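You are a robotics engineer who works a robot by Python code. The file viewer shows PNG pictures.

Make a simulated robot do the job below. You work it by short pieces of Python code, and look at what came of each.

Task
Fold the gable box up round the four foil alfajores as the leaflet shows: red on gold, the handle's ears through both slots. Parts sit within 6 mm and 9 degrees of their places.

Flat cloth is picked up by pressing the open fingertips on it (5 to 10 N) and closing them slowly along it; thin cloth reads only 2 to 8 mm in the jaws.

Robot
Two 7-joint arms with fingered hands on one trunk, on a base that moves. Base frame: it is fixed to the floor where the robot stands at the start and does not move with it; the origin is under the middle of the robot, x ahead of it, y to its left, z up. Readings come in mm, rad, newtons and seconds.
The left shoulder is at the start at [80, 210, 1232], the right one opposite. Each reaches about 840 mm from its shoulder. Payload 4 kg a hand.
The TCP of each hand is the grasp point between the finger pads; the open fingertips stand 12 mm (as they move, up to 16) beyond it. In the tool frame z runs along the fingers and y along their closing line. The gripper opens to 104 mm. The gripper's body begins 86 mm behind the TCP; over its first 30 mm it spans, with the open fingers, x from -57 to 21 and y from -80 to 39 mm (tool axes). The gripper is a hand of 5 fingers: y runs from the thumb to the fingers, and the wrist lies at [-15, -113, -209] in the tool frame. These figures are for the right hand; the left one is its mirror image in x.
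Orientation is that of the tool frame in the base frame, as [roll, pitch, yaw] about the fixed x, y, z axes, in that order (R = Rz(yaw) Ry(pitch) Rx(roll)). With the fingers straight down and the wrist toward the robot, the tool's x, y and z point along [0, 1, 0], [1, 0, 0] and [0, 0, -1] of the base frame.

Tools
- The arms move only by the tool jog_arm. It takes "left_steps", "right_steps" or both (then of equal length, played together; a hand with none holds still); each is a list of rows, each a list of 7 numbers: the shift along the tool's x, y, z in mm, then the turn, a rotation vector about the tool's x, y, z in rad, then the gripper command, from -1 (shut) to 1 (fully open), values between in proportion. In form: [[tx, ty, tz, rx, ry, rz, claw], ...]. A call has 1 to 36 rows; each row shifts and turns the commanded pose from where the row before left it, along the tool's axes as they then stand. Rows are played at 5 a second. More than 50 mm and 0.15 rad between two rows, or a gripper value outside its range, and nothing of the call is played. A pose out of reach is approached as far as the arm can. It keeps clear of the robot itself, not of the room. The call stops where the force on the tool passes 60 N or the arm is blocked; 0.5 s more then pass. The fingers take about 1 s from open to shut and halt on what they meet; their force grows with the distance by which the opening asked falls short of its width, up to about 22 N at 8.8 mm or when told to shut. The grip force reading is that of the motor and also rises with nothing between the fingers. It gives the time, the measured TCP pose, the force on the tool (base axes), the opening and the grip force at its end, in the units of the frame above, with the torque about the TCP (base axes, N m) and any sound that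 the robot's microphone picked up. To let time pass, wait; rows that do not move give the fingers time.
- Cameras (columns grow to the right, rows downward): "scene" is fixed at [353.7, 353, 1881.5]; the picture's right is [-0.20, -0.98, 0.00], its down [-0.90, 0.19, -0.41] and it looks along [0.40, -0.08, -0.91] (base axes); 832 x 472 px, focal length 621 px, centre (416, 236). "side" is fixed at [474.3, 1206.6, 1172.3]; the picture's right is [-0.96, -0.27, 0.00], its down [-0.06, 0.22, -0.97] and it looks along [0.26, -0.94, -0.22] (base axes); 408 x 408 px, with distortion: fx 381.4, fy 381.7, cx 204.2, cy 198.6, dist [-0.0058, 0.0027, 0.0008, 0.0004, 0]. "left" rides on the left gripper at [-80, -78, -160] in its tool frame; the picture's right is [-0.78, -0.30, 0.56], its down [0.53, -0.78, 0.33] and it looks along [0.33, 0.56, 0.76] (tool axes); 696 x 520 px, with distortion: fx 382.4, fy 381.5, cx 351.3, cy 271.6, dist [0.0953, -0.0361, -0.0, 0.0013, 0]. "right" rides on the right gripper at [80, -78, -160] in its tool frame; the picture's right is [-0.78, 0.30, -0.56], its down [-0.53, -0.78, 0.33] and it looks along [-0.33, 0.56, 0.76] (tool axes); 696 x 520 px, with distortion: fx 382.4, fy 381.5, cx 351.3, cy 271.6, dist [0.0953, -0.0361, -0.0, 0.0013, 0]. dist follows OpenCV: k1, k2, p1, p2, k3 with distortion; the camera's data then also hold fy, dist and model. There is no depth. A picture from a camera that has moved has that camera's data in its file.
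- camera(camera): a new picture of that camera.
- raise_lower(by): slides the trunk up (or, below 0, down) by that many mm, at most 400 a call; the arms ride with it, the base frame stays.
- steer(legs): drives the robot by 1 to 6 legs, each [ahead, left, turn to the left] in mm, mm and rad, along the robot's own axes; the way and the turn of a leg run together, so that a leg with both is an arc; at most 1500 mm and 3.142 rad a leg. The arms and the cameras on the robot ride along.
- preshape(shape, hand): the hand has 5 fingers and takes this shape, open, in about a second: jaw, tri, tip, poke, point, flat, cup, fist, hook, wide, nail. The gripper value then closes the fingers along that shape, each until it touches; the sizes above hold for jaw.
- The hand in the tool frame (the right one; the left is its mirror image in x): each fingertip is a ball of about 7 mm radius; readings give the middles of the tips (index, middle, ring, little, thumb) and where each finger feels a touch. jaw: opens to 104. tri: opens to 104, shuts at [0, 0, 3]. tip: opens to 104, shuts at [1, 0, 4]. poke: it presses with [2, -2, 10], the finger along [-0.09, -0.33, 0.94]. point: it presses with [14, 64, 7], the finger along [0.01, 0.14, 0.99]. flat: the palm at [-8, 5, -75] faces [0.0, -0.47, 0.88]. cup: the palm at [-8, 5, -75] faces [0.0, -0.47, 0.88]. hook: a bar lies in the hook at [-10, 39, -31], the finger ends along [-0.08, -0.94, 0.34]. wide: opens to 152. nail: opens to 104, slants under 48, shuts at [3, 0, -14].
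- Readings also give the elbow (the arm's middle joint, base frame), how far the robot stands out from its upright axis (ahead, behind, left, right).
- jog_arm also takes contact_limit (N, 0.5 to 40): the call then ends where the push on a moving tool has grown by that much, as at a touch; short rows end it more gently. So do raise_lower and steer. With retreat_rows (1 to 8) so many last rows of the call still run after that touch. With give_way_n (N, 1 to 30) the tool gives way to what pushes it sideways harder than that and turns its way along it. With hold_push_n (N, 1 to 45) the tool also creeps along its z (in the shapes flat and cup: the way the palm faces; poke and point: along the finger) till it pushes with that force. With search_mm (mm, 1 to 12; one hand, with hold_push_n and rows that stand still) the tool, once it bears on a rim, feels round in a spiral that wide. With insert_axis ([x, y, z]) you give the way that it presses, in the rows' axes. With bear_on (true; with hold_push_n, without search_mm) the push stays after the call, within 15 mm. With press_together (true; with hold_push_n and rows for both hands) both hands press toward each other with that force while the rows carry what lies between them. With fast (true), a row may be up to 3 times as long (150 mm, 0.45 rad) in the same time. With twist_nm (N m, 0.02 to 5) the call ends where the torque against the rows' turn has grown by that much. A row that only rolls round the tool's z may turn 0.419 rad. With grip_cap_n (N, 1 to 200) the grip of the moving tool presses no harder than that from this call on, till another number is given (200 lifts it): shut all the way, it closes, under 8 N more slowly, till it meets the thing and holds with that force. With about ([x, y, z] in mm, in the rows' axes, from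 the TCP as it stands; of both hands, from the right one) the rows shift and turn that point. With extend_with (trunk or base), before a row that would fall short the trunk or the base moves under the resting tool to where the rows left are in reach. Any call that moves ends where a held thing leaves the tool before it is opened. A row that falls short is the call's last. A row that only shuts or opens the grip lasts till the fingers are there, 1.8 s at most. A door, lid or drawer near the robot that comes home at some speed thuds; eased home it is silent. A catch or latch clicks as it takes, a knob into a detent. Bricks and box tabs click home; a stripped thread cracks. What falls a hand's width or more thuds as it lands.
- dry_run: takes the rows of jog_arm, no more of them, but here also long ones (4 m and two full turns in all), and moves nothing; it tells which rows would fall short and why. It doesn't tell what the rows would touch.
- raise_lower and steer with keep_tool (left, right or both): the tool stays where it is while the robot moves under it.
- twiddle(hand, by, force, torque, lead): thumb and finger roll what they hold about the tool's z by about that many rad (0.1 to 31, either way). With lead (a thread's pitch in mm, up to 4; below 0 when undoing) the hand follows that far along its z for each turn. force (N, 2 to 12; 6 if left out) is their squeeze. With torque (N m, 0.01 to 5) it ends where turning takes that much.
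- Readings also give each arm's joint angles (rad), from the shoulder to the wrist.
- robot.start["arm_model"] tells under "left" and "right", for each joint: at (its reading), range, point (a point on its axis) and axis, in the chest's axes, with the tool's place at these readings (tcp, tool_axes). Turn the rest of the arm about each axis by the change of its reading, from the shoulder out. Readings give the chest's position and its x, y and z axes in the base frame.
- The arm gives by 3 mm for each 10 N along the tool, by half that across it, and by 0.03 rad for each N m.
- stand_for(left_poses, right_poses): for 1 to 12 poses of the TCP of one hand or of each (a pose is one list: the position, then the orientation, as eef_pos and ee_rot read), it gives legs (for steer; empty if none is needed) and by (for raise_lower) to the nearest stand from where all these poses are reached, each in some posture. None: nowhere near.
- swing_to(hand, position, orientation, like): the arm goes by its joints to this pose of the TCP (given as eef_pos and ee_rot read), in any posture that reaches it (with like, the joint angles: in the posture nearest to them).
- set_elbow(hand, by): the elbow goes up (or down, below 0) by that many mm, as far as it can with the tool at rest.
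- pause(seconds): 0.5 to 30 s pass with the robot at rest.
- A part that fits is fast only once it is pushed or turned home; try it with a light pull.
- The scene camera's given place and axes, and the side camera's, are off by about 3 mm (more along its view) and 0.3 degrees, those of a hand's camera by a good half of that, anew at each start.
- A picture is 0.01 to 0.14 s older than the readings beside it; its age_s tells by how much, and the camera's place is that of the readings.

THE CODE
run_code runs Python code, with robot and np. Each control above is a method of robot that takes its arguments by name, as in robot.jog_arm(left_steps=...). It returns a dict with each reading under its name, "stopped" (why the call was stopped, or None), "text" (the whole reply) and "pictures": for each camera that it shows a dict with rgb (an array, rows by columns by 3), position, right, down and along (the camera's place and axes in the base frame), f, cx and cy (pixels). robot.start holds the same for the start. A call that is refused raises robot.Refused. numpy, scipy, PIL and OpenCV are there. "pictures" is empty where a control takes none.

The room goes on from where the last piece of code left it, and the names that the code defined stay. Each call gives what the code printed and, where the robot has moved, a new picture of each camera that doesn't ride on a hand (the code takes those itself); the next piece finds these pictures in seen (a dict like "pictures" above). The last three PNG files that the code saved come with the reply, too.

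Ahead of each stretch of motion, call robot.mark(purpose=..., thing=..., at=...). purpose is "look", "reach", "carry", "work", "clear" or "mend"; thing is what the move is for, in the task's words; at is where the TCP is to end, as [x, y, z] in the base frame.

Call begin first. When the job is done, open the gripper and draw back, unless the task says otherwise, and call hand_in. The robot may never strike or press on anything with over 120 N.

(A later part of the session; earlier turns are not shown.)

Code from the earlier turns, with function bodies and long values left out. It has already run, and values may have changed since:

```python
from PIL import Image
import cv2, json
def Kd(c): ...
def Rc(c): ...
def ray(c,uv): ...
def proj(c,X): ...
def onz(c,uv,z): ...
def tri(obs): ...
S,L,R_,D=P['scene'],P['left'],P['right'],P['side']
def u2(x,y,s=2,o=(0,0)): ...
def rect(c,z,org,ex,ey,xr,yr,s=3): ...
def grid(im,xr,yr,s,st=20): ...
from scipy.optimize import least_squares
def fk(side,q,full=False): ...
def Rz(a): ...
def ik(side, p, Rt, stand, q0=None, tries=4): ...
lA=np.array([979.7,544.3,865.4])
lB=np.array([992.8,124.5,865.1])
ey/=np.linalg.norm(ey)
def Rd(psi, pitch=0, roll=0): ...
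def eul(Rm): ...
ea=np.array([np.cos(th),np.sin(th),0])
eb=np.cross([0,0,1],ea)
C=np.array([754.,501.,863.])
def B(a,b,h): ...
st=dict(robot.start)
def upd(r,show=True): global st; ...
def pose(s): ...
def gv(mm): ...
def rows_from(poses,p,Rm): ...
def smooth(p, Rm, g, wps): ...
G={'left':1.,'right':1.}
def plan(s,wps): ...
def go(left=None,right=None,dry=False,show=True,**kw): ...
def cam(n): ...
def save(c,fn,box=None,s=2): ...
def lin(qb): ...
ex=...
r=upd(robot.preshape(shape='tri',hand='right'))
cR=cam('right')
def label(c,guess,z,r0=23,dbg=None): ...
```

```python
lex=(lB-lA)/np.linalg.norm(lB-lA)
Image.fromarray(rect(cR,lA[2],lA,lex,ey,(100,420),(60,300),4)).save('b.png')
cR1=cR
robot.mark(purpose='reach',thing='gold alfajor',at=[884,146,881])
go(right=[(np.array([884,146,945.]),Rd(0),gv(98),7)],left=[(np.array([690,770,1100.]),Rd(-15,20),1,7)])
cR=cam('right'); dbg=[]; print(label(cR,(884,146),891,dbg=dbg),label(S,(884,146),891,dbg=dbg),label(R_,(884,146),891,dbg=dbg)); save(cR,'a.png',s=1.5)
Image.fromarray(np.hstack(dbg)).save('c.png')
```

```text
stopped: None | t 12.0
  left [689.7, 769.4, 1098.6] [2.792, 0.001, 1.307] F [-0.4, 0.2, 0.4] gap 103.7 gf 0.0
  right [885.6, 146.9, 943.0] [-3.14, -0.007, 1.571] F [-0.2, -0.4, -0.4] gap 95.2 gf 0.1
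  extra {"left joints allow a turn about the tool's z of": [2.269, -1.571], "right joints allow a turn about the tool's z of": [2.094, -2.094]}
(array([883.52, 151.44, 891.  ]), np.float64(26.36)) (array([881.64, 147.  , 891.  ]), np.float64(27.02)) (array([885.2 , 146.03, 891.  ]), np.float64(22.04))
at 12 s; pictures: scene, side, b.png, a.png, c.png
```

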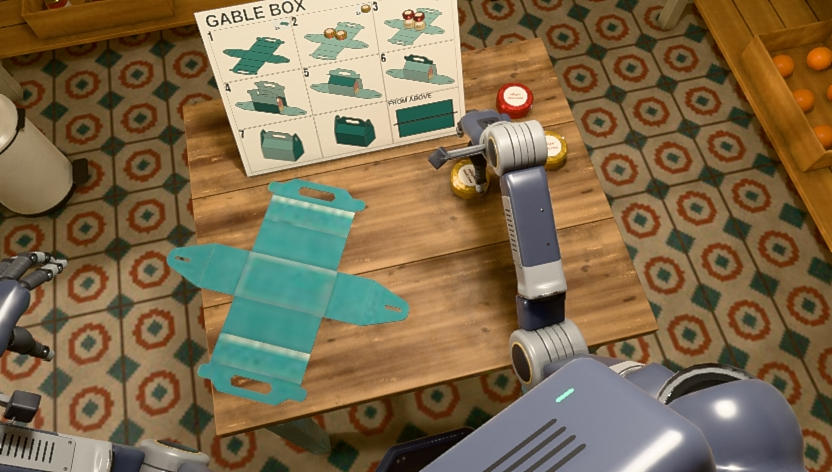

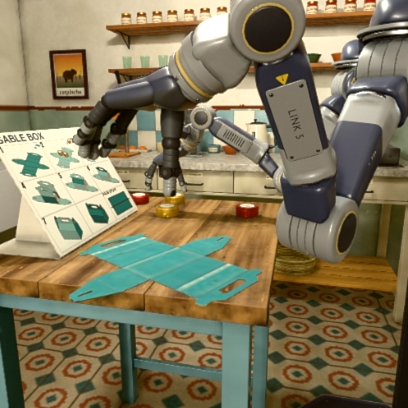

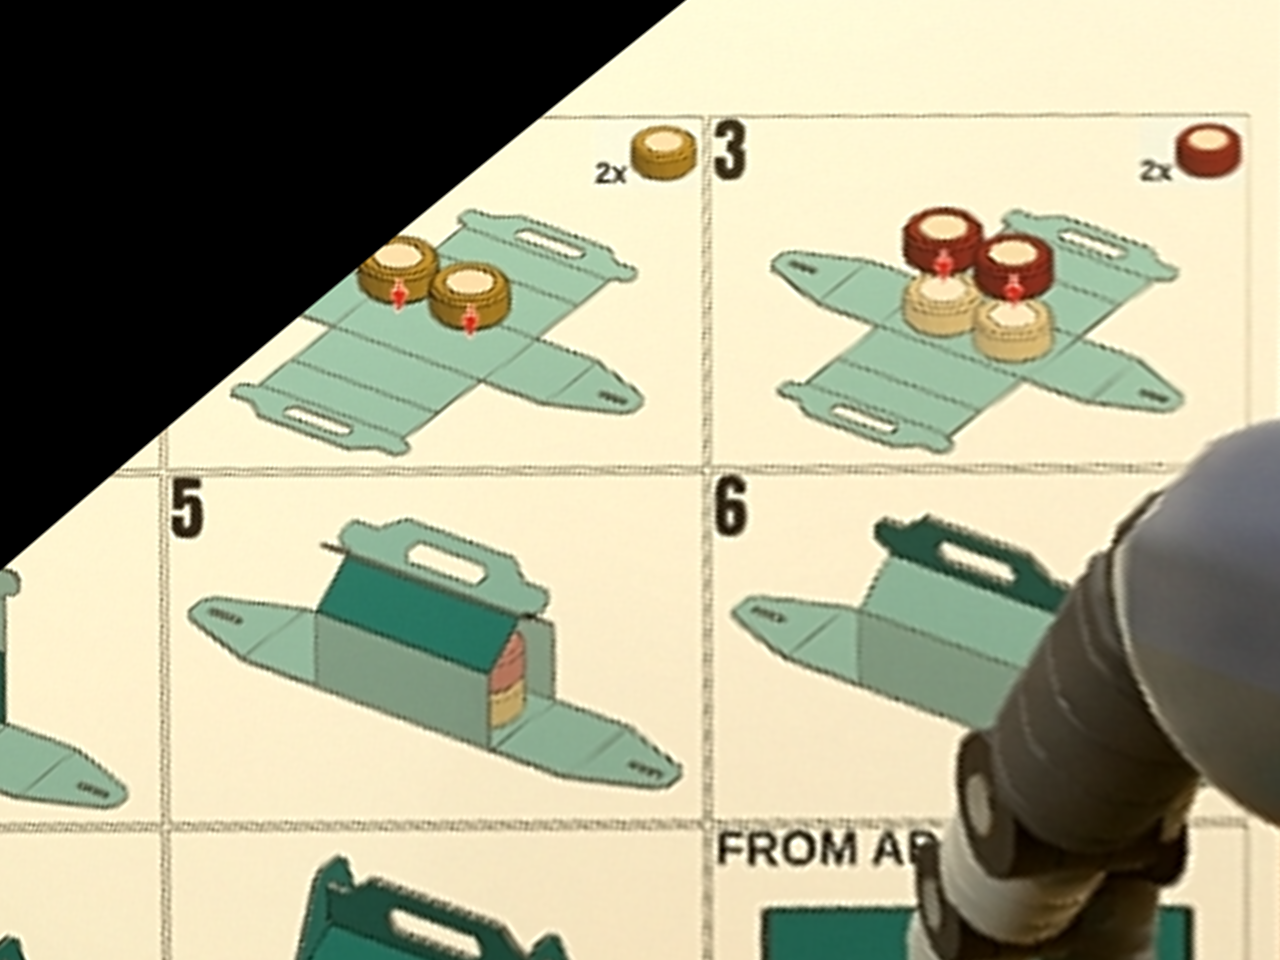

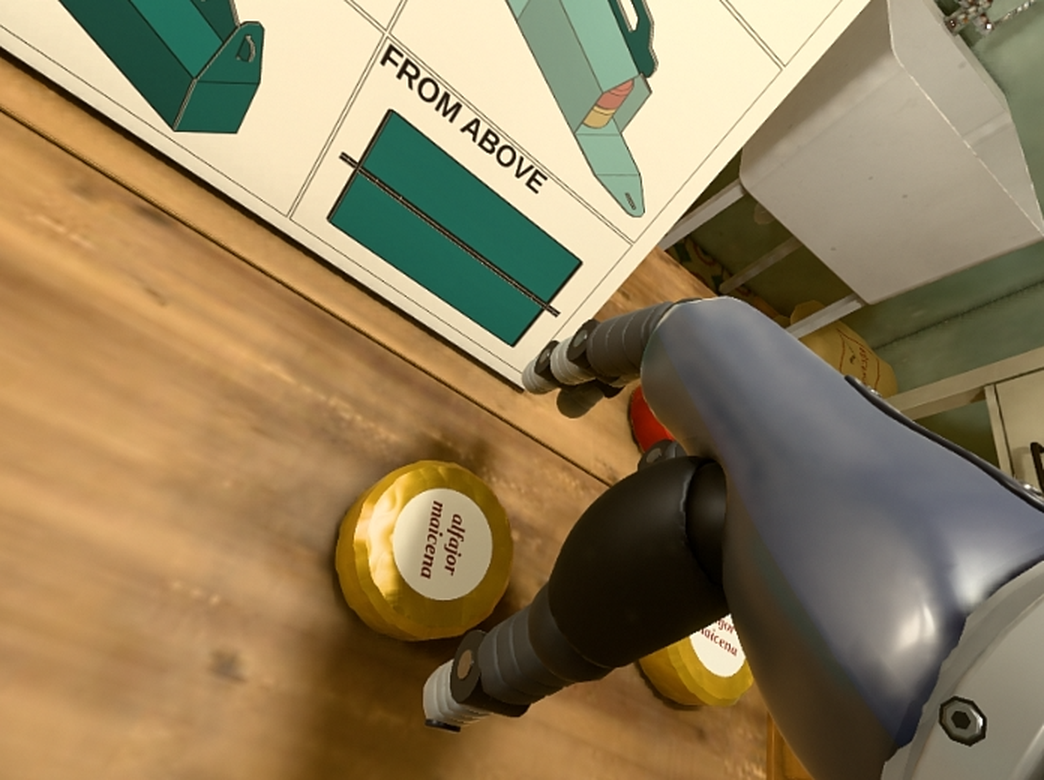

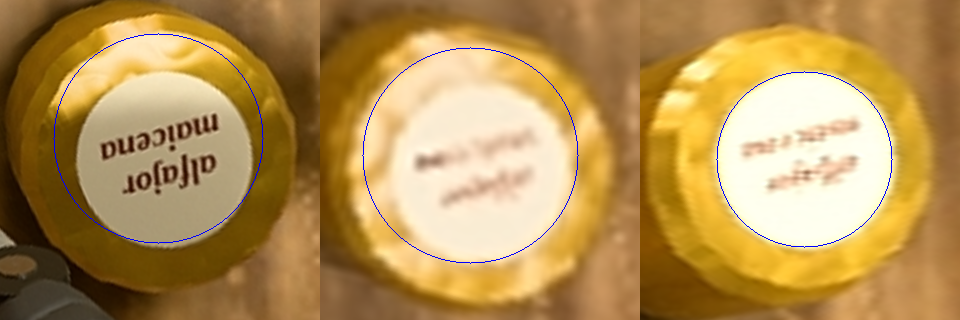

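```python
from scipy.ndimage import map_coordinates
from scipy.optimize import minimize
def label(c,guess,z,r0=22.0,dbg=None,rng=10):
    xr=(-45,45); s=4
    im=rect(c,z,guess,(1,0,0),(0,1,0),xr,xr,s).astype(float)
    w=cv2.GaussianBlur(im[...,2]/(im[...,0]+10),(0,0),1.5)
    an=np.linspace(0,2*np.pi,90,endpoint=False); u=np.c_[np.sin(an),np.cos(an)]
    def sc_(v,r=r0):
        c0=np.array([v[1],v[0]])
        a=map_coordinates(w,(c0+u*(r-1)*s).T,order=1); b=map_coordinates(w,(c0+u*(r+1)*s).T,order=1)
        return -np.mean(np.clip(a-b,-.2,.35))
    g=[(sc_((x,y)),x,y) for x in range(180-rng*s,181+rng*s,3) for y in range(180-rng*s,181+rng*s,3)]
    _,x,y=min(g); f=minimize(lambda v:sc_(v[:2],v[2]),[x,y,r0],method='Nelder-Mead'); v=f.x
    out=np.array([guess[0]+v[0]/s-45,guess[1]+45-v[1]/s,z])
    im=im.astype(np.uint8).copy(); cv2.circle(im,(int(v[0]),int(v[1])),int(v[2]*s),(0,0,255),1)
    if dbg is not None: dbg.append(im)
    return out,round(float(v[2]),2),round(float(-f.fun),2)
print(label(cR,(884,146),891),label(S,(884,146),891),label(R_,(884,146),891),label(L,(884,146),891))
def hold(s,g,n): return [[0,0,0,0,0,0,g]]*n
robot.mark(purpose='reach',thing='gold alfajor',at=[885,147,882])
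go(right=[(np.array([885,146.8,900.]),Rd(0),gv(98),2),(np.array([885,146.8,882.]),Rd(0),gv(98),2)])
r=upd(robot.jog_arm(right_steps=hold('right',-1,1),grip_cap_n=8)); G['right']=-1
print(r['text'])
cR=cam('right'); print(label(cR,(884,146),891)); save(cR,'a.png',s=1.5)
```

```text
(array([884.8 , 145.55, 891.  ]), 22.33, 0.34) (array([884.38, 142.59, 891.  ]), 22.65, 0.18) (array([885.33, 145.93, 891.  ]), 22.29, 0.35) (array([884.1 , 145.75, 891.  ]), 22.51, 0.29)
stopped: None | t 13.8
  left [689.9, 769.4, 1098.1] [2.789, 0.002, 1.309] F [0.3, 0.0, 0.0] gap 103.7 gf 0.0
  right [884.5, 145.8, 884.9] [-3.141, 0.009, 1.574] F [-0.3, -0.2, -0.2] gap 95.1 gf 0.0
  extra {"right joints allow a turn about the tool's z of": [1.92, -1.92]}
stopped: None | t 15.5
  left [689.9, 769.4, 1098.2] [2.789, 0.002, 1.309] F [0.7, -0.6, -0.3] gap 103.7 gf 0.0
  right [884.5, 145.8, 884.8] [-3.141, 0.009, 1.574] F [-0.1, 0.8, -0.5] gap 67.4 gf 7.9
  extra {'left_mean force': [-0.02, 0.08, 0.13], 'right_mean force': [0.2, -0.16, -0.03], 'right_touch': [[8.4, 34.0, 3.5], [-7.1, 34.1, 3.5], None, None, [-0.1, -34.8, 3.3]], "right joints allow a turn about the tool's z of": [1.92, -1.92]}
clock: 15.5
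left_eef_pos: [689.9, 769.4, 1098.2]
left_ee_rot: [2.789, 0.002, 1.309]
left_force: [0.7, -0.6, -0.3]
left_mean force: [-0.02, 0.08, 0.13]
left_torque: [-0.01, 0.01, 0.0]
left_finger_gap: 103.7
left_finger_force: 0.0
left_shape: jaw
left_fingertips: [[-6.1, 57.1, 3.4], [12.0, 58.7, 3.7], [28.1, 59.8, -0.2], [43.0, 56.4, -19.0], [0.0, -58.6, 1.9]]
left_joint angles: [0.96, 0.82, 0.124, 1.632, 0.965, -1.934, -0.752]
left_elbow: [456.3, 662.9, 1014.3]
right_eef_pos: [884.5, 145.8, 884.8]
right_ee_rot: [-3.141, 0.009, 1.574]
right_force: [-0.1, 0.8, -0.5]
right_mean force: [0.2, -0.16, -0.03]
right_torque: [-0.01, 0.0, 0.03]
right_finger_gap: 67.4
right_finger_force: 7.9
right_shape: tri
right_fingertips: [[9.1, 41.1, 4.1], [-9.3, 40.5, 4.5], [-25.6, -7.3, -55.9], [-36.2, -9.7, -62.7], [-0.4, -40.2, 2.5]]
right_touch: [[8.4, 34.0, 3.5], [-7.1, 34.1, 3.5], -, -, [-0.1, -34.8, 3.3]]
right_joint angles: [-0.26, 0.552, 0.23, 1.407, -0.173, -1.297, 0.054]
right_elbow: [495.3, 116.5, 966.8]
right joints allow a turn about the tool's z of: [1.92, -1.92]
trunk travel left (down, up): [-608.0, 232.0]
robot x, y, heading: [275.7, 274.8, 0.047]
stands out: [673.0, 270.0, 598.0, 288.0]
chest position: [275.6, 277.4, 1232.4]
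chest axes: [[0.999, 0.0457, -0.0024], [-0.0457, 0.999, -0.0011], [0.0023, 0.0012, 1.0]]
(array([884.12, 146.01, 891.  ]), 21.6, 0.34)
at 16 s; pictures: scene, side, a.png
```

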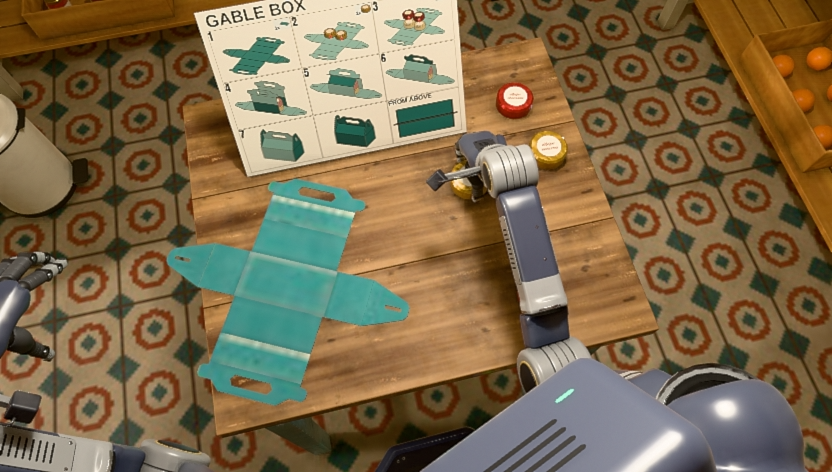

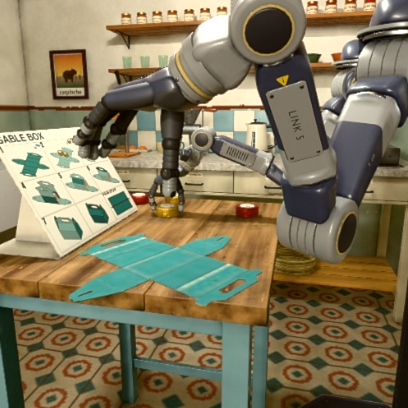

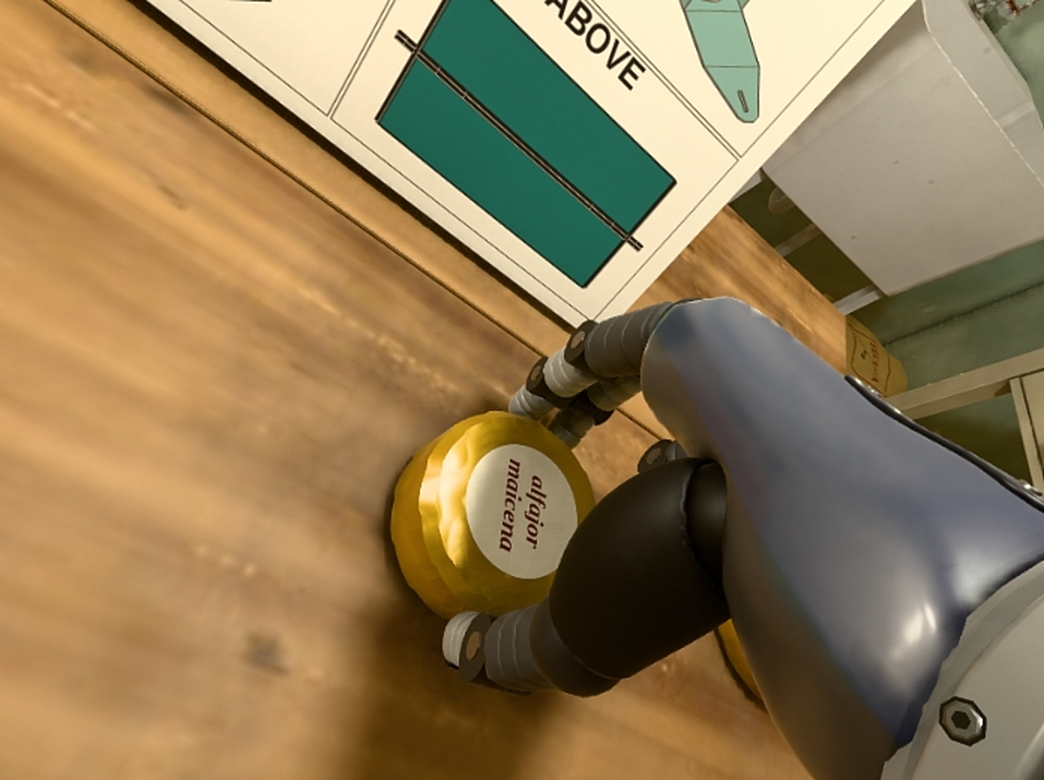

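```python
CMD={'left':None,'right':None}
def cpose(s): return CMD[s] if CMD[s] is not None else pose(s)
def plan(s,wps):
    p,Rm=cpose(s); rows=rows_from(smooth(p,Rm,G[s],wps),p,Rm)
    a=np.array(rows); 
    assert np.linalg.norm(a[:,:3],axis=1).max()<49.9,('step',np.linalg.norm(a[:,:3],axis=1))
    assert np.linalg.norm(a[:,3:6],axis=1).max()<0.1495,('rot',np.linalg.norm(a[:,3:6],axis=1))
    return rows
def go(left=None,right=None,dry=False,show=True,**kw):
    a={}; W={'left':left,'right':right}
    for s in W:
        if W[s]: a[s+'_steps']=plan(s,W[s])
    if dry: print(robot.dry_run(**a)['text']); return
    r=robot.jog_arm(**a,**kw); upd(r,show)
    for s in W:
        if W[s]:
            G[s]=a[s+'_steps'][-1][6]; w=W[s][-1]; CMD[s]=(np.array(w[0],float),w[1])
            if r['stopped'] or 'hold_push_n' in kw or 'give_way_n' in kw or np.linalg.norm(pose(s)[0]-w[0])>6: CMD[s]=None
    return r
def upd(r,show=True):
    for k,v in r.items():
        if k!='pictures': st[k]=v
    if show:
        print('stopped:',r.get('stopped'),'| t',r.get('clock'))
        for s in('left','right'):
            if s+'_eef_pos' in r: print(' ',s,r[s+'_eef_pos'],r[s+'_ee_rot'],'F',r.get(s+'_mean force',r.get(s+'_force')),'gap',r.get(s+'_finger_gap'),'gf',r.get(s+'_finger_force'))
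        x={k:v for k,v in r.items() if k not in robot.start and 'joints allow' not in k and 'mean force' not in k}
        if x: print('  extra',x)
    return r
def outline():
    q=[(0,201),(48,201),(63,186),(87,186),(92,181),(92,169),(87,164),(78.5,164),(78.5,42),(146,42),(209,17),(215,12),(218,4),(218,0)]
    segs=[]
    for sa in(1,-1):
        for sb in(1,-1):
            f=lambda L_:[(sa*x,sb*y) for x,y in L_]
            segs+= [f(q),f([(0,188),(29,188),(35,179),(29,170),(0,170)]),f([(176,0),(176,3.3),(205,3.3),(205,0)]),f([(0,42),(80,42),(80,0)]),f([(0,108),(78.5,108)]),f([(0,159),(78.5,159)]),f([(146,0),(146,42)])]
    return segs
def boxview(c,xr=(-240,240),yr=(-220,220),s=2.5,z=864,ov=True):
    im=rect(c,z,C,ea,eb,xr,yr,s); im=grid(im,xr,yr,s)
    if ov:
        for sg in outline():
            pts=np.array([[(x-xr[0])*s,(yr[1]-y)*s] for x,y in sg]); cv2.polylines(im,[np.round(pts*16).astype(np.int32)],False,(255,0,255),1,cv2.LINE_AA,4)
    return im
tL=B(-38,0,0)
robot.mark(purpose='carry',thing='gold alfajor',at=[tL[0],tL[1],886])
go(right=[(np.array([880,152,915.]),Rd(0),-1,2),(np.array([800,400,945.]),Rd(-3),-1,7),(tL+[0,0,52],Rd(-5),-1,5)])
cR=cam('right'); save(cR,'a.png',s=1.5); Image.fromarray(boxview(cR)).save('b.png'); cL=cam('left'); Image.fromarray(boxview(cL)).save('c.png')
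print(label(cR,tL,891+pose('right')[0][2]-884.8),tL)
```

```text
stopped: None | t 18.9
  left [690.0, 769.2, 1098.2] [2.789, 0.002, 1.309] F [-0.7, 0.9, -0.4] gap 103.7 gf 0.1
  right [771.9, 535.5, 914.6] [-3.14, -0.001, 1.484] F [0.5, 0.4, -0.8] gap 62.6 gf 8.1
  extra {'right_touch': [[9.9, 33.5, 3.6], [-6.5, 33.6, 3.9], None, None, [-0.4, -32.8, 2.4]]}
(array([773.58, 535.72, 920.8 ]), 21.8, 0.35) [770.3  535.33 863.  ]
at 19 s; pictures: scene, side, a.png, b.png, c.png
```

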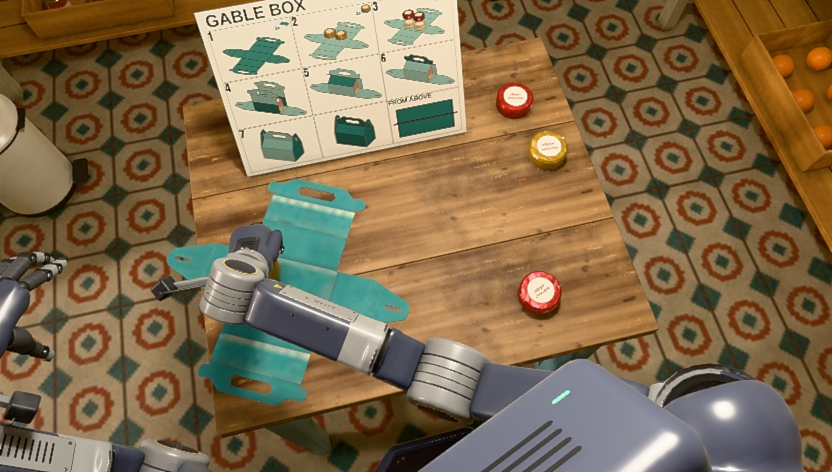

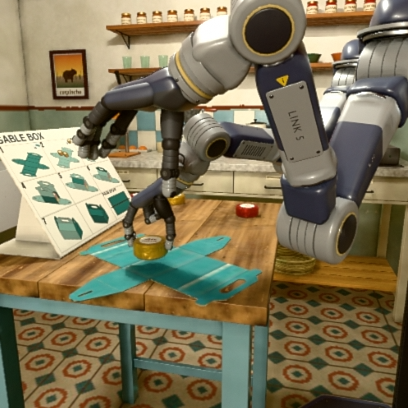

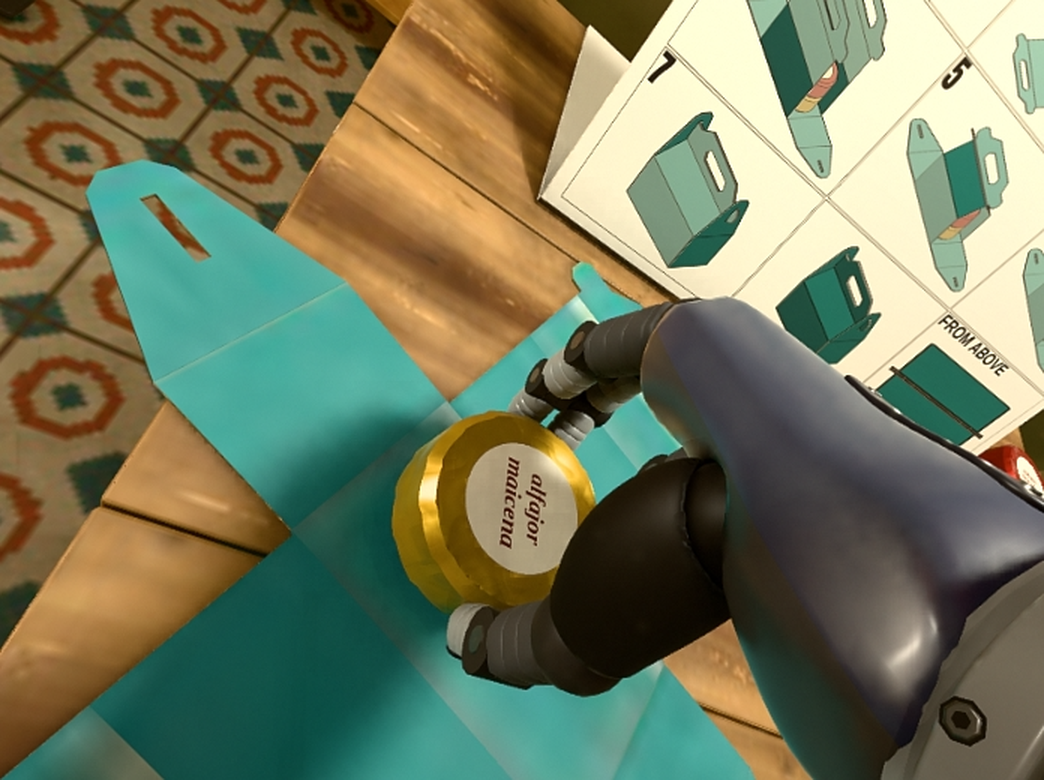

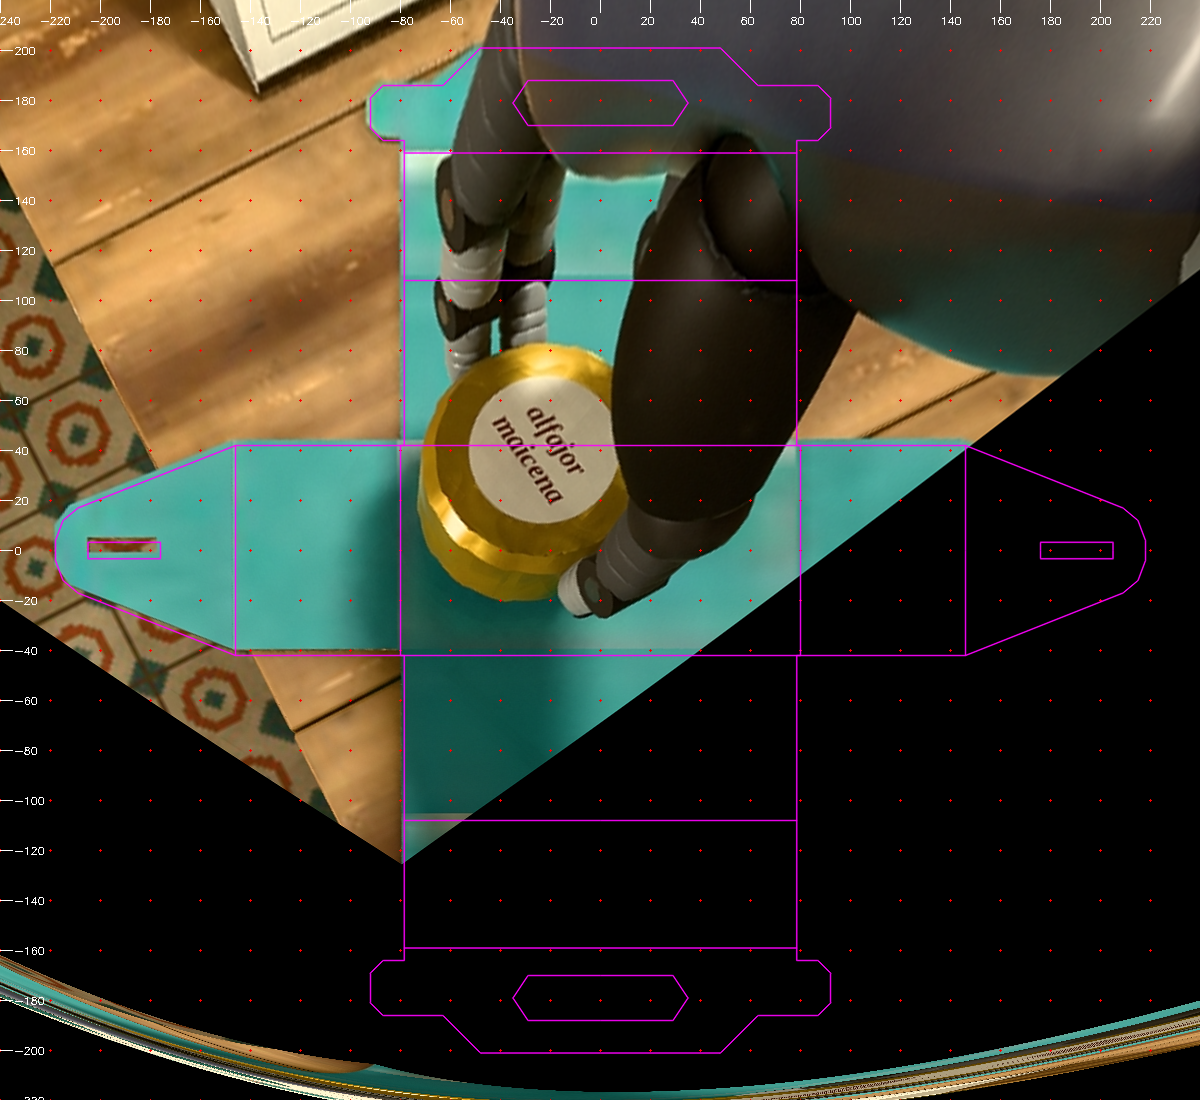

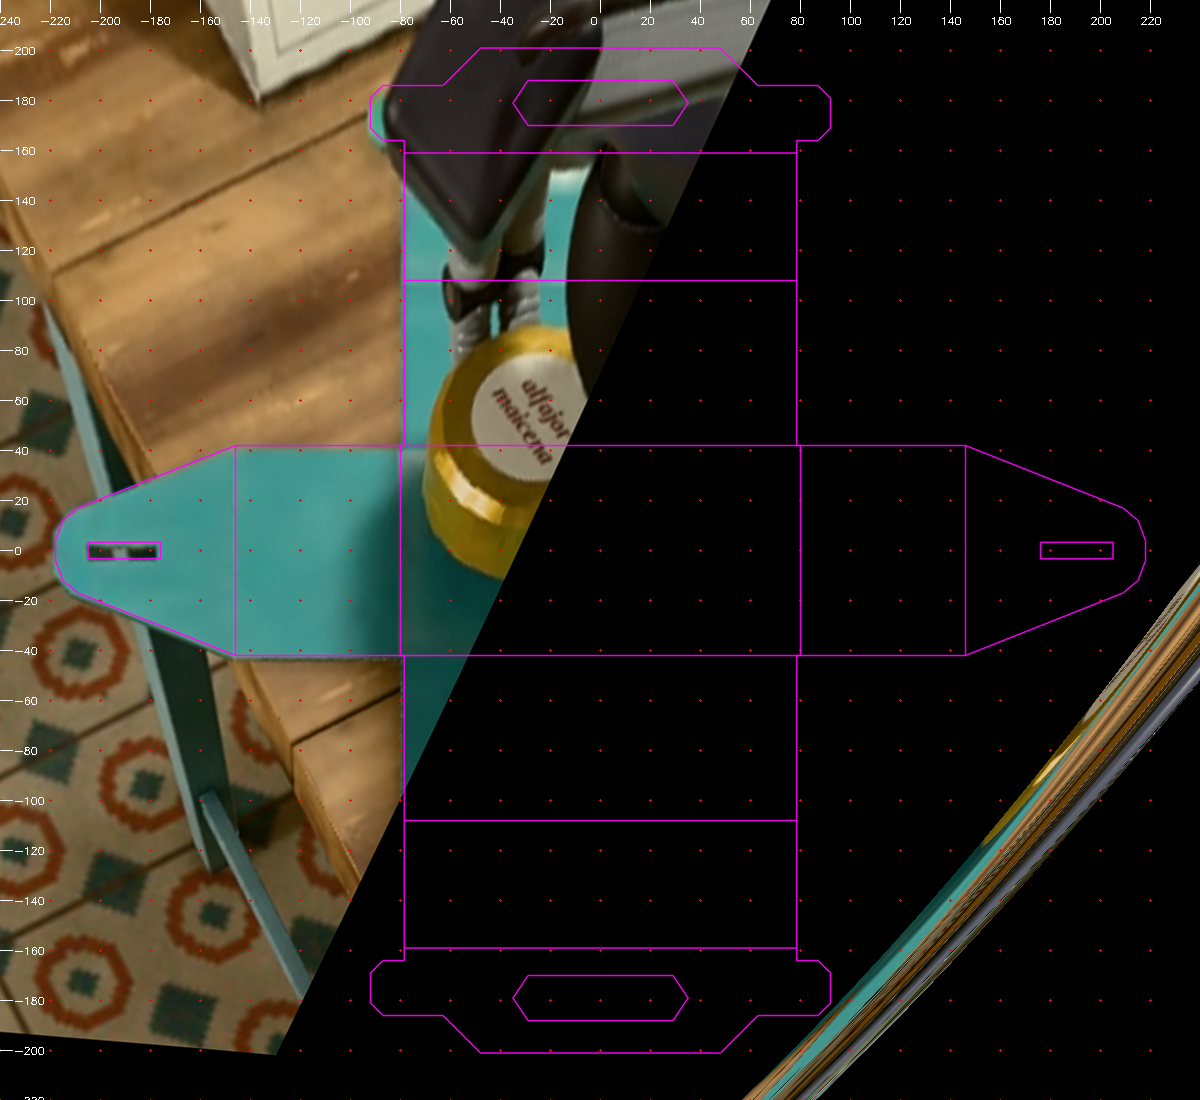

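```python
p=tL+[-1.1,-1.1,0]
go(right=[(p+[0,0,27],Rd(-5),-1,2),(p+[0,0,21],Rd(-5),-1,3)],contact_limit=2)
print(st['right_fingertips'])
cR=cam('right'); print(label(cR,tL,892))
```

```text
stopped: stopped in row 5 (right hand): the force on the tool changed by as much as was asked; the commanded pose now lies on the row's line, as far along as the tool got | t 21.1
  left [690.1, 770.2, 1097.5] [2.789, 0.002, 1.309] F [0.2, 0.7, 0.3] gap 103.7 gf 0.0
  right [769.7, 534.2, 886.6] [-3.14, -0.001, 1.484] F [0.1, -0.2, 0.6] gap 62.2 gf 8.2
  extra {'right_touch': [[9.2, 34.1, 3.5], [-7.3, 33.0, 4.1], None, None, [-0.9, -32.1, 3.1]], 'stopped in row 5 (right hand)': "the force on the tool changed by as much as was asked; the commanded pose now lies on the row's line, as far along as the tool got"}
[[9.2, 38.2, 4.1], [-9.0, 37.8, 4.3], [-25.2, -5.5, -64.8], [-36.4, -4.8, -71.3], [0.0, -39.5, 3.2]]
(array([771.88, 534.3 , 892.  ]), 21.58, 0.35)
at 21 s; pictures: scene, side
```

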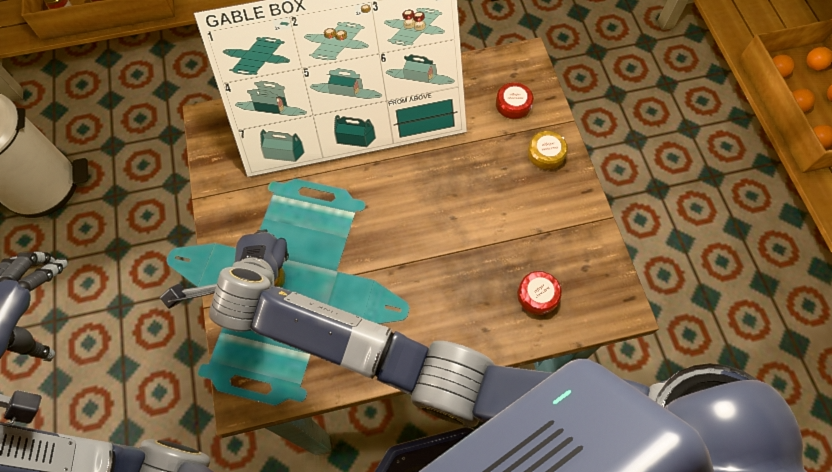

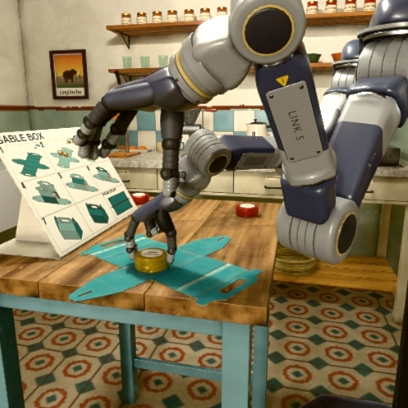

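```python
def release_to(tgt,psi,n=9,zup=945):
    p,Rm=pose('right'); G['right']=gv(92)
    mid=p*0.8+np.array(tgt)*0.2; mid[2]=max(zup,p[2]+55)
    return go(right=[(p,Rm,gv(92),3),(p+[0,0,35],Rm,gv(92),2),(mid,Rm,gv(98),3),(np.array(tgt,float),Rd(psi),gv(98),n)])
robot.mark(purpose='reach',thing='second gold alfajor',at=[916,-12,884])
release_to([915,-11,935],-5,12)
cR=cam('right'); dbg=[]; print(label(cR,(916,-12),891,dbg=dbg)); S2=cam('scene'); print(label(S2,tL,892,dbg=dbg),tL); cL=cam('left'); print(label(cL,tL,892,dbg=dbg))
Image.fromarray(np.hstack(dbg)).save('c.png')
```

```text
stopped: None | t 26.6
  left [689.8, 770.2, 1097.7] [2.789, 0.002, 1.309] F [-0.5, -1.2, -0.3] gap 103.7 gf 0.0
  right [912.1, -12.6, 934.3] [3.138, -0.005, 1.481] F [0.1, 0.1, 0.4] gap 97.3 gf 0.0
(array([916.01, -10.9 , 891.  ]), 22.42, 0.35)
(array([770.09, 535.64, 892.  ]), 22.96, 0.24) [770.3  535.33 863.  ]
(array([770.4 , 535.73, 892.  ]), 21.67, 0.16)
at 27 s; pictures: scene, side, c.png
```

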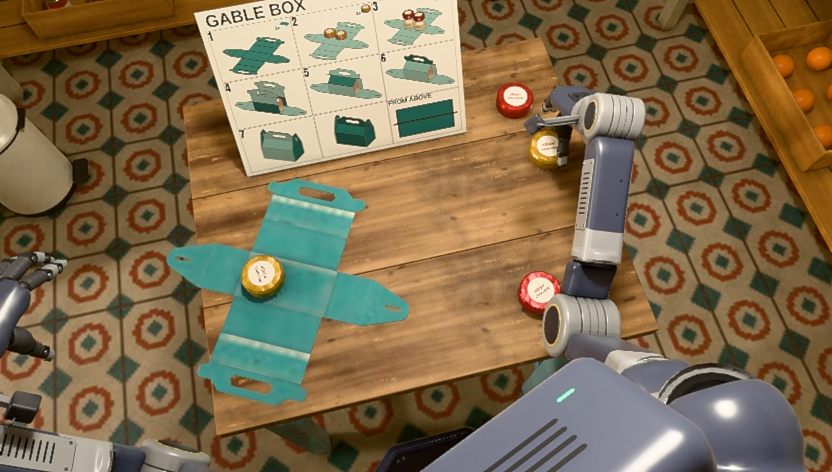

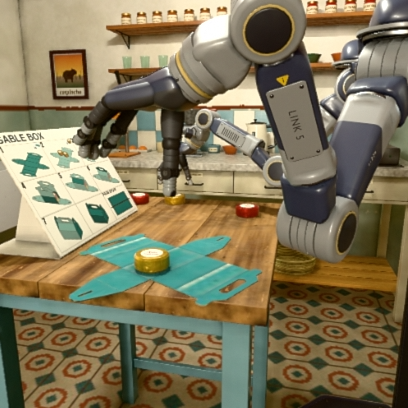

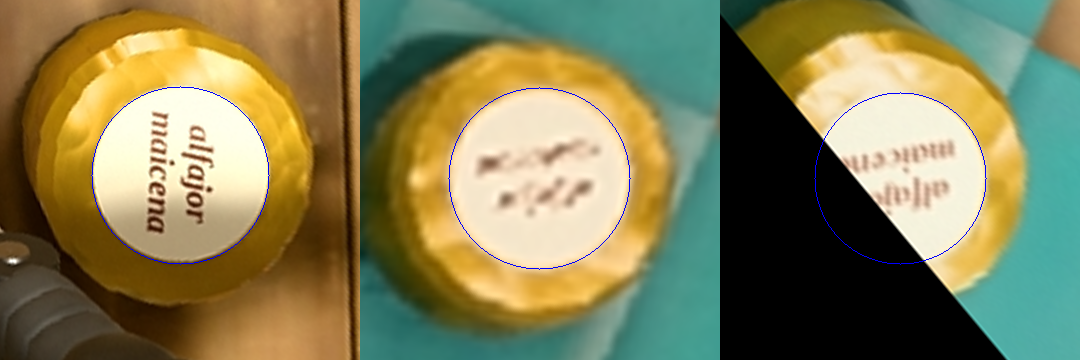

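```python
def pick(xy,psi,z=884):
    off=cpose('right')[0]-pose('right')[0]
    q=np.array([xy[0]-0.5,xy[1],z])+off*0.7
    go(right=[(q+[0,0,16],Rd(psi),gv(98),2),(q,Rd(psi),gv(98),2)],show=False)
    upd(robot.jog_arm(right_steps=hold('right',-1,1),grip_cap_n=6)); G['right']=-1
    return pose('right')[0]
robot.mark(purpose='reach',thing='second gold alfajor',at=[916,-11,884])
pg=pick((916,-10.9),-5)
tR=B(38,0,0)
robot.mark(purpose='carry',thing='second gold alfajor',at=[tR[0],tR[1],886])
go(right=[(pg+[-3,5,28],Rd(-5),-1,2),(np.array([775,340,935.]),Rd(-12),-1,10),(tR+[0,0,45],Rd(-15),-1,5)])
cR=cam('right'); Image.fromarray(boxview(cR,(-160,160),(-120,120),3)).save('b.png')
print(label(cR,tR,891+pose('right')[0][2]-pg[2]),tR,label(cR,tL,892),tL)
```

```text
stopped: None | t 29.8
  left [690.2, 769.9, 1097.7] [2.789, 0.002, 1.309] F [-0.23, 0.09, 0.0] gap 103.7 gf 0.0
  right [914.7, -10.8, 884.3] [3.138, -0.003, 1.479] F [0.14, 0.01, 0.08] gap 72.8 gf 6.6
  extra {'right_touch': [None, [-9.3, 33.1, 4.0], None, None, [0.6, -33.8, 2.8]]}
stopped: None | t 33.7
  left [690.1, 770.5, 1097.5] [2.789, 0.002, 1.311] F [-0.5, 0.1, 0.2] gap 103.7 gf 0.1
  right [736.5, 466.9, 910.1] [3.139, -0.001, 1.308] F [1.3, -0.1, -0.4] gap 71.8 gf 6.3
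  extra {'right_touch': [None, [-8.3, 34.1, 3.9], None, None, [-0.9, -34.3, 2.9]]}
(array([738.79, 468.97, 916.8 ]), 21.49, 0.33) [737.7  466.67 863.  ] (array([770.95, 534.23, 892.  ]), 22.06, 0.27) [770.3  535.33 863.  ]
at 34 s; pictures: scene, side, b.png
```

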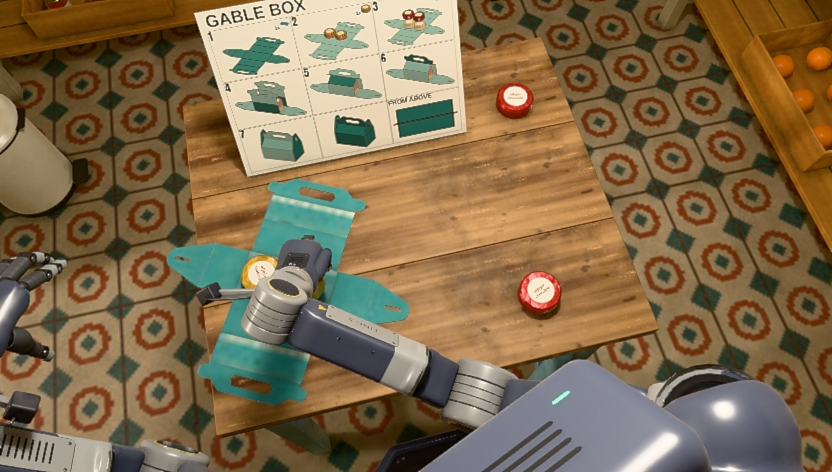

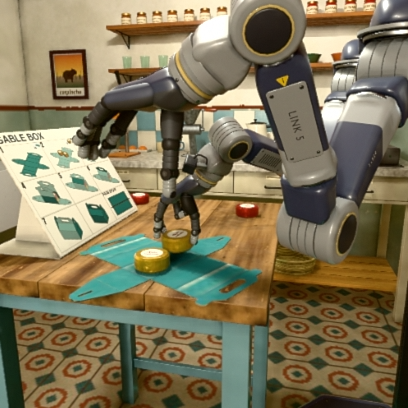

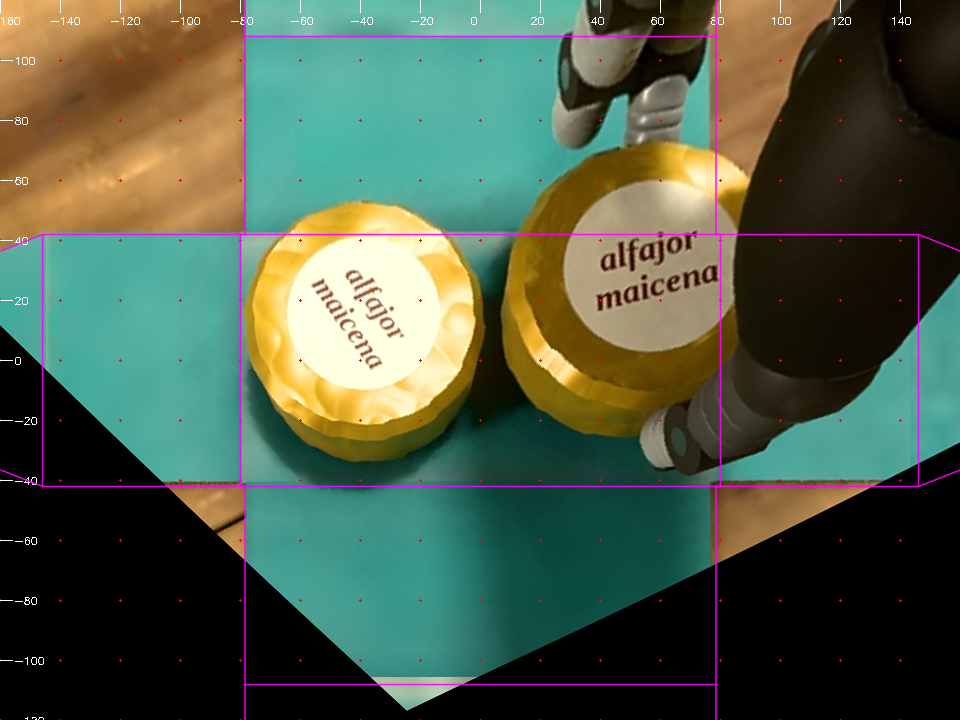

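```python
p=tR+[0.4,-2.2,0]
go(right=[(p+[0,0,26],Rd(-15),-1,2),(p+[0,0,18],Rd(-15),-1,4)],contact_limit=1.8,show=False)
print(st['stopped'],st['right_eef_pos'],st['right_force'],st['right_touch'])
cR=cam('right'); print(label(cR,tR,892))
if st['stopped'] or st['right_eef_pos'][2]<886:
    robot.mark(purpose='reach',thing='red alfajor',at=[647,83,884])
    release_to([648,83,935],-5,9)
    cR=cam('right'); dbg=[]; print(label(cR,(647,83),891,dbg=dbg)); S2=cam('scene'); print(label(S2,tL,892,dbg=dbg),tL,label(S2,tR,892,dbg=dbg),tR)
    Image.fromarray(np.hstack(dbg)).save('c.png'); print(st['right_elbow'])
```

```text
stopped in row 5 (right hand): the force on the tool changed by as much as was asked; the commanded pose now lies on the row's line, as far along as the tool got [739.2, 463.7, 884.8] [0.4, -0.8, 1.1] [None, [-8.6, 34.3, 3.3], None, None, [-0.4, -34.2, 3.2]]
(array([739.83, 464.91, 892.  ]), 21.9, 0.33)
stopped: None | t 40.8
  left [689.9, 770.0, 1097.8] [2.789, 0.002, 1.309] F [0.7, 0.0, -0.7] gap 103.7 gf 0.0
  right [644.8, 84.0, 933.9] [-3.137, -0.007, 1.477] F [-0.4, -0.4, 0.5] gap 97.0 gf 0.1
(array([647.97,  82.33, 891.  ]), 22.27, 0.35)
(array([770.1 , 535.67, 892.  ]), 22.98, 0.24) [770.3  535.33 863.  ] (array([738.3 , 464.86, 892.  ]), 22.82, 0.2) [737.7  466.67 863.  ]
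[308.6, 59.5, 938.9]
at 41 s; pictures: scene, side, c.png
```

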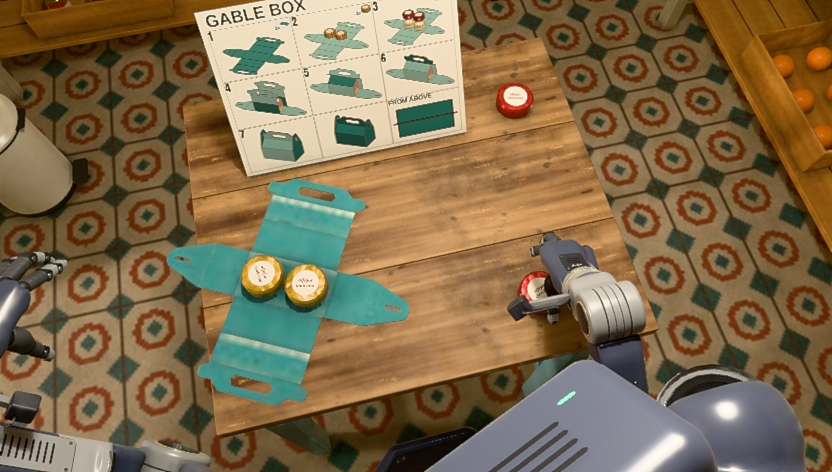

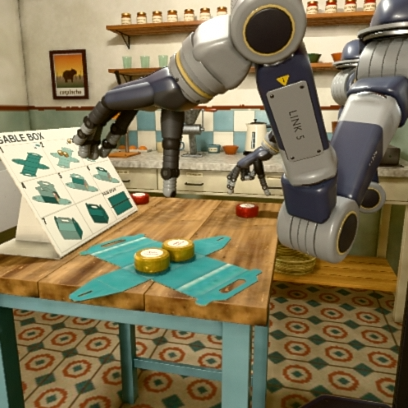

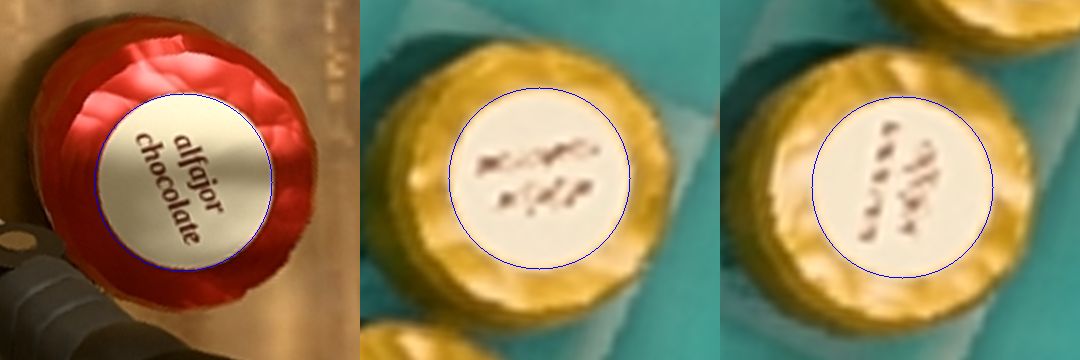

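```python
robot.mark(purpose='reach',thing='red alfajor',at=[648,82,884])
pg=pick((648,82.8),-5)
robot.mark(purpose='carry',thing='red alfajor',at=[tL[0],tL[1],914])
go(right=[(pg+[2,5,28],Rd(-5),-1,2),(np.array([725,380,950.]),Rd(-5),-1,9),(tL+[-1,0,73],Rd(-5),-1,6)])
cR=cam('right'); Image.fromarray(boxview(cR,(-160,160),(-120,120),3)).save('b.png')
print(label(cR,tL,891+pose('right')[0][2]-pg[2]),tL)
```

```text
stopped: None | t 44.8
  left [690.0, 770.1, 1097.7] [2.789, 0.002, 1.309] F [-0.02, -0.11, 0.12] gap 103.7 gf 0.1
  right [645.9, 83.7, 884.5] [-3.137, -0.007, 1.477] F [0.16, 0.01, -0.13] gap 65.9 gf 5.5
  extra {'right_touch': [[6.6, 20.4, 4.3], [-9.0, 22.5, 3.8], None, None, [1.0, -45.4, -1.9]]}
stopped: None | t 49.4
  left [690.0, 770.2, 1097.7] [2.789, 0.002, 1.309] F [-0.4, -0.7, -0.3] gap 103.7 gf 0.1
  right [767.4, 536.5, 939.1] [-3.139, -0.007, 1.477] F [0.7, -0.4, -0.6] gap 65.4 gf 6.0
  extra {'right_touch': [[7.3, 19.1, 4.1], [-9.4, 21.1, 3.7], None, None, [-0.1, -46.3, -0.9]]}
(array([756.98, 539.84, 945.6 ]), 18.06, 0.19) [770.3  535.33 863.  ]
at 49 s; pictures: scene, side, b.png
```

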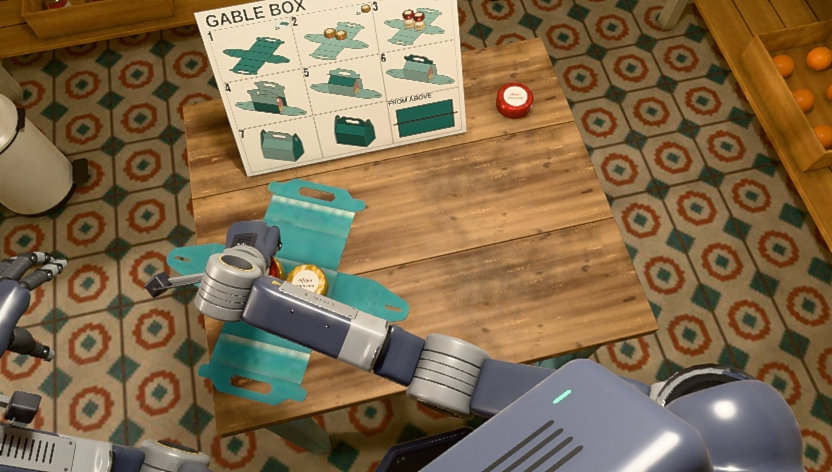

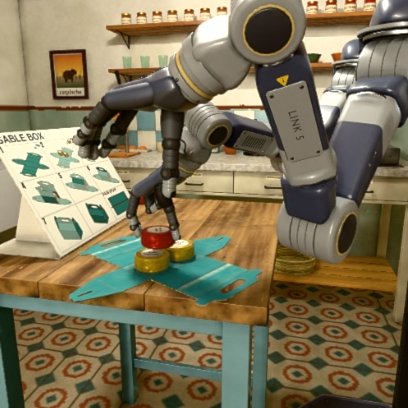

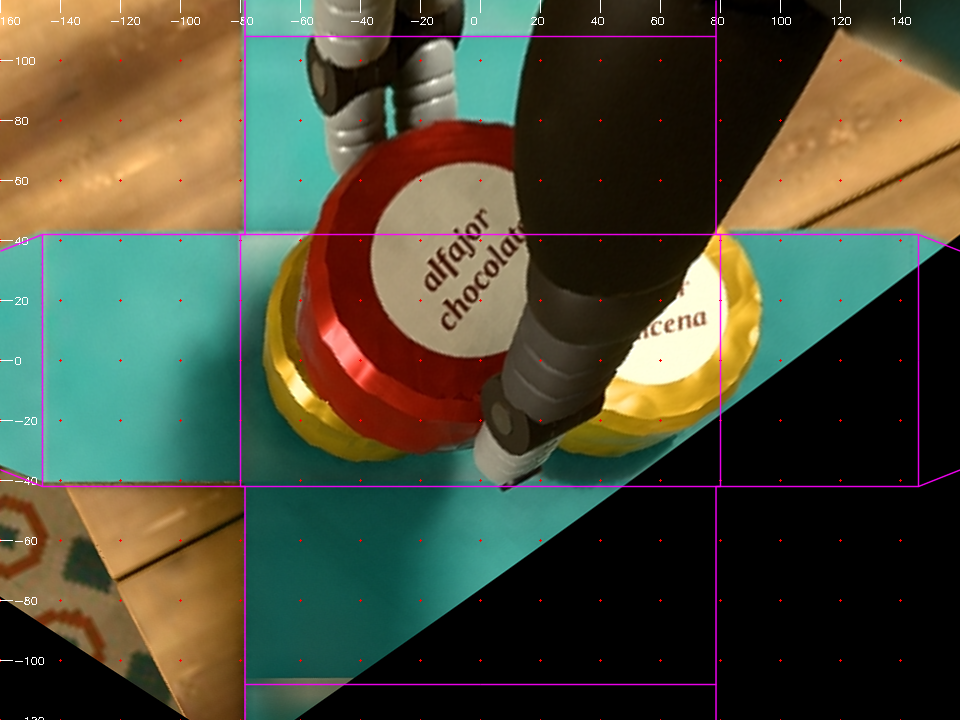

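```python
dbg=[]
lb=label(cR,(755,539),891+pose('right')[0][2]-pg[2],dbg=dbg); print(lb)
cL=cam('left'); lb2=label(cL,(755,539),891+pose('right')[0][2]-pg[2],dbg=dbg); print(lb2)
print(tri([(cR,proj(cR,lb[0])[0]),(cL,proj(cL,lb2[0])[0])]))
Image.fromarray(np.hstack(dbg)).save('c.png'); save(seen['side'],'a.png',(110,190,220,290),9)
```

```text
(array([755.93, 537.  , 945.6 ]), 21.04, 0.24)
(array([754.39, 537.  , 945.6 ]), 21.53, 0.19)
(array([757.39, 534.56, 941.63]), [0.2, 0.2])
at 49 s; pictures: c.png, a.png
```

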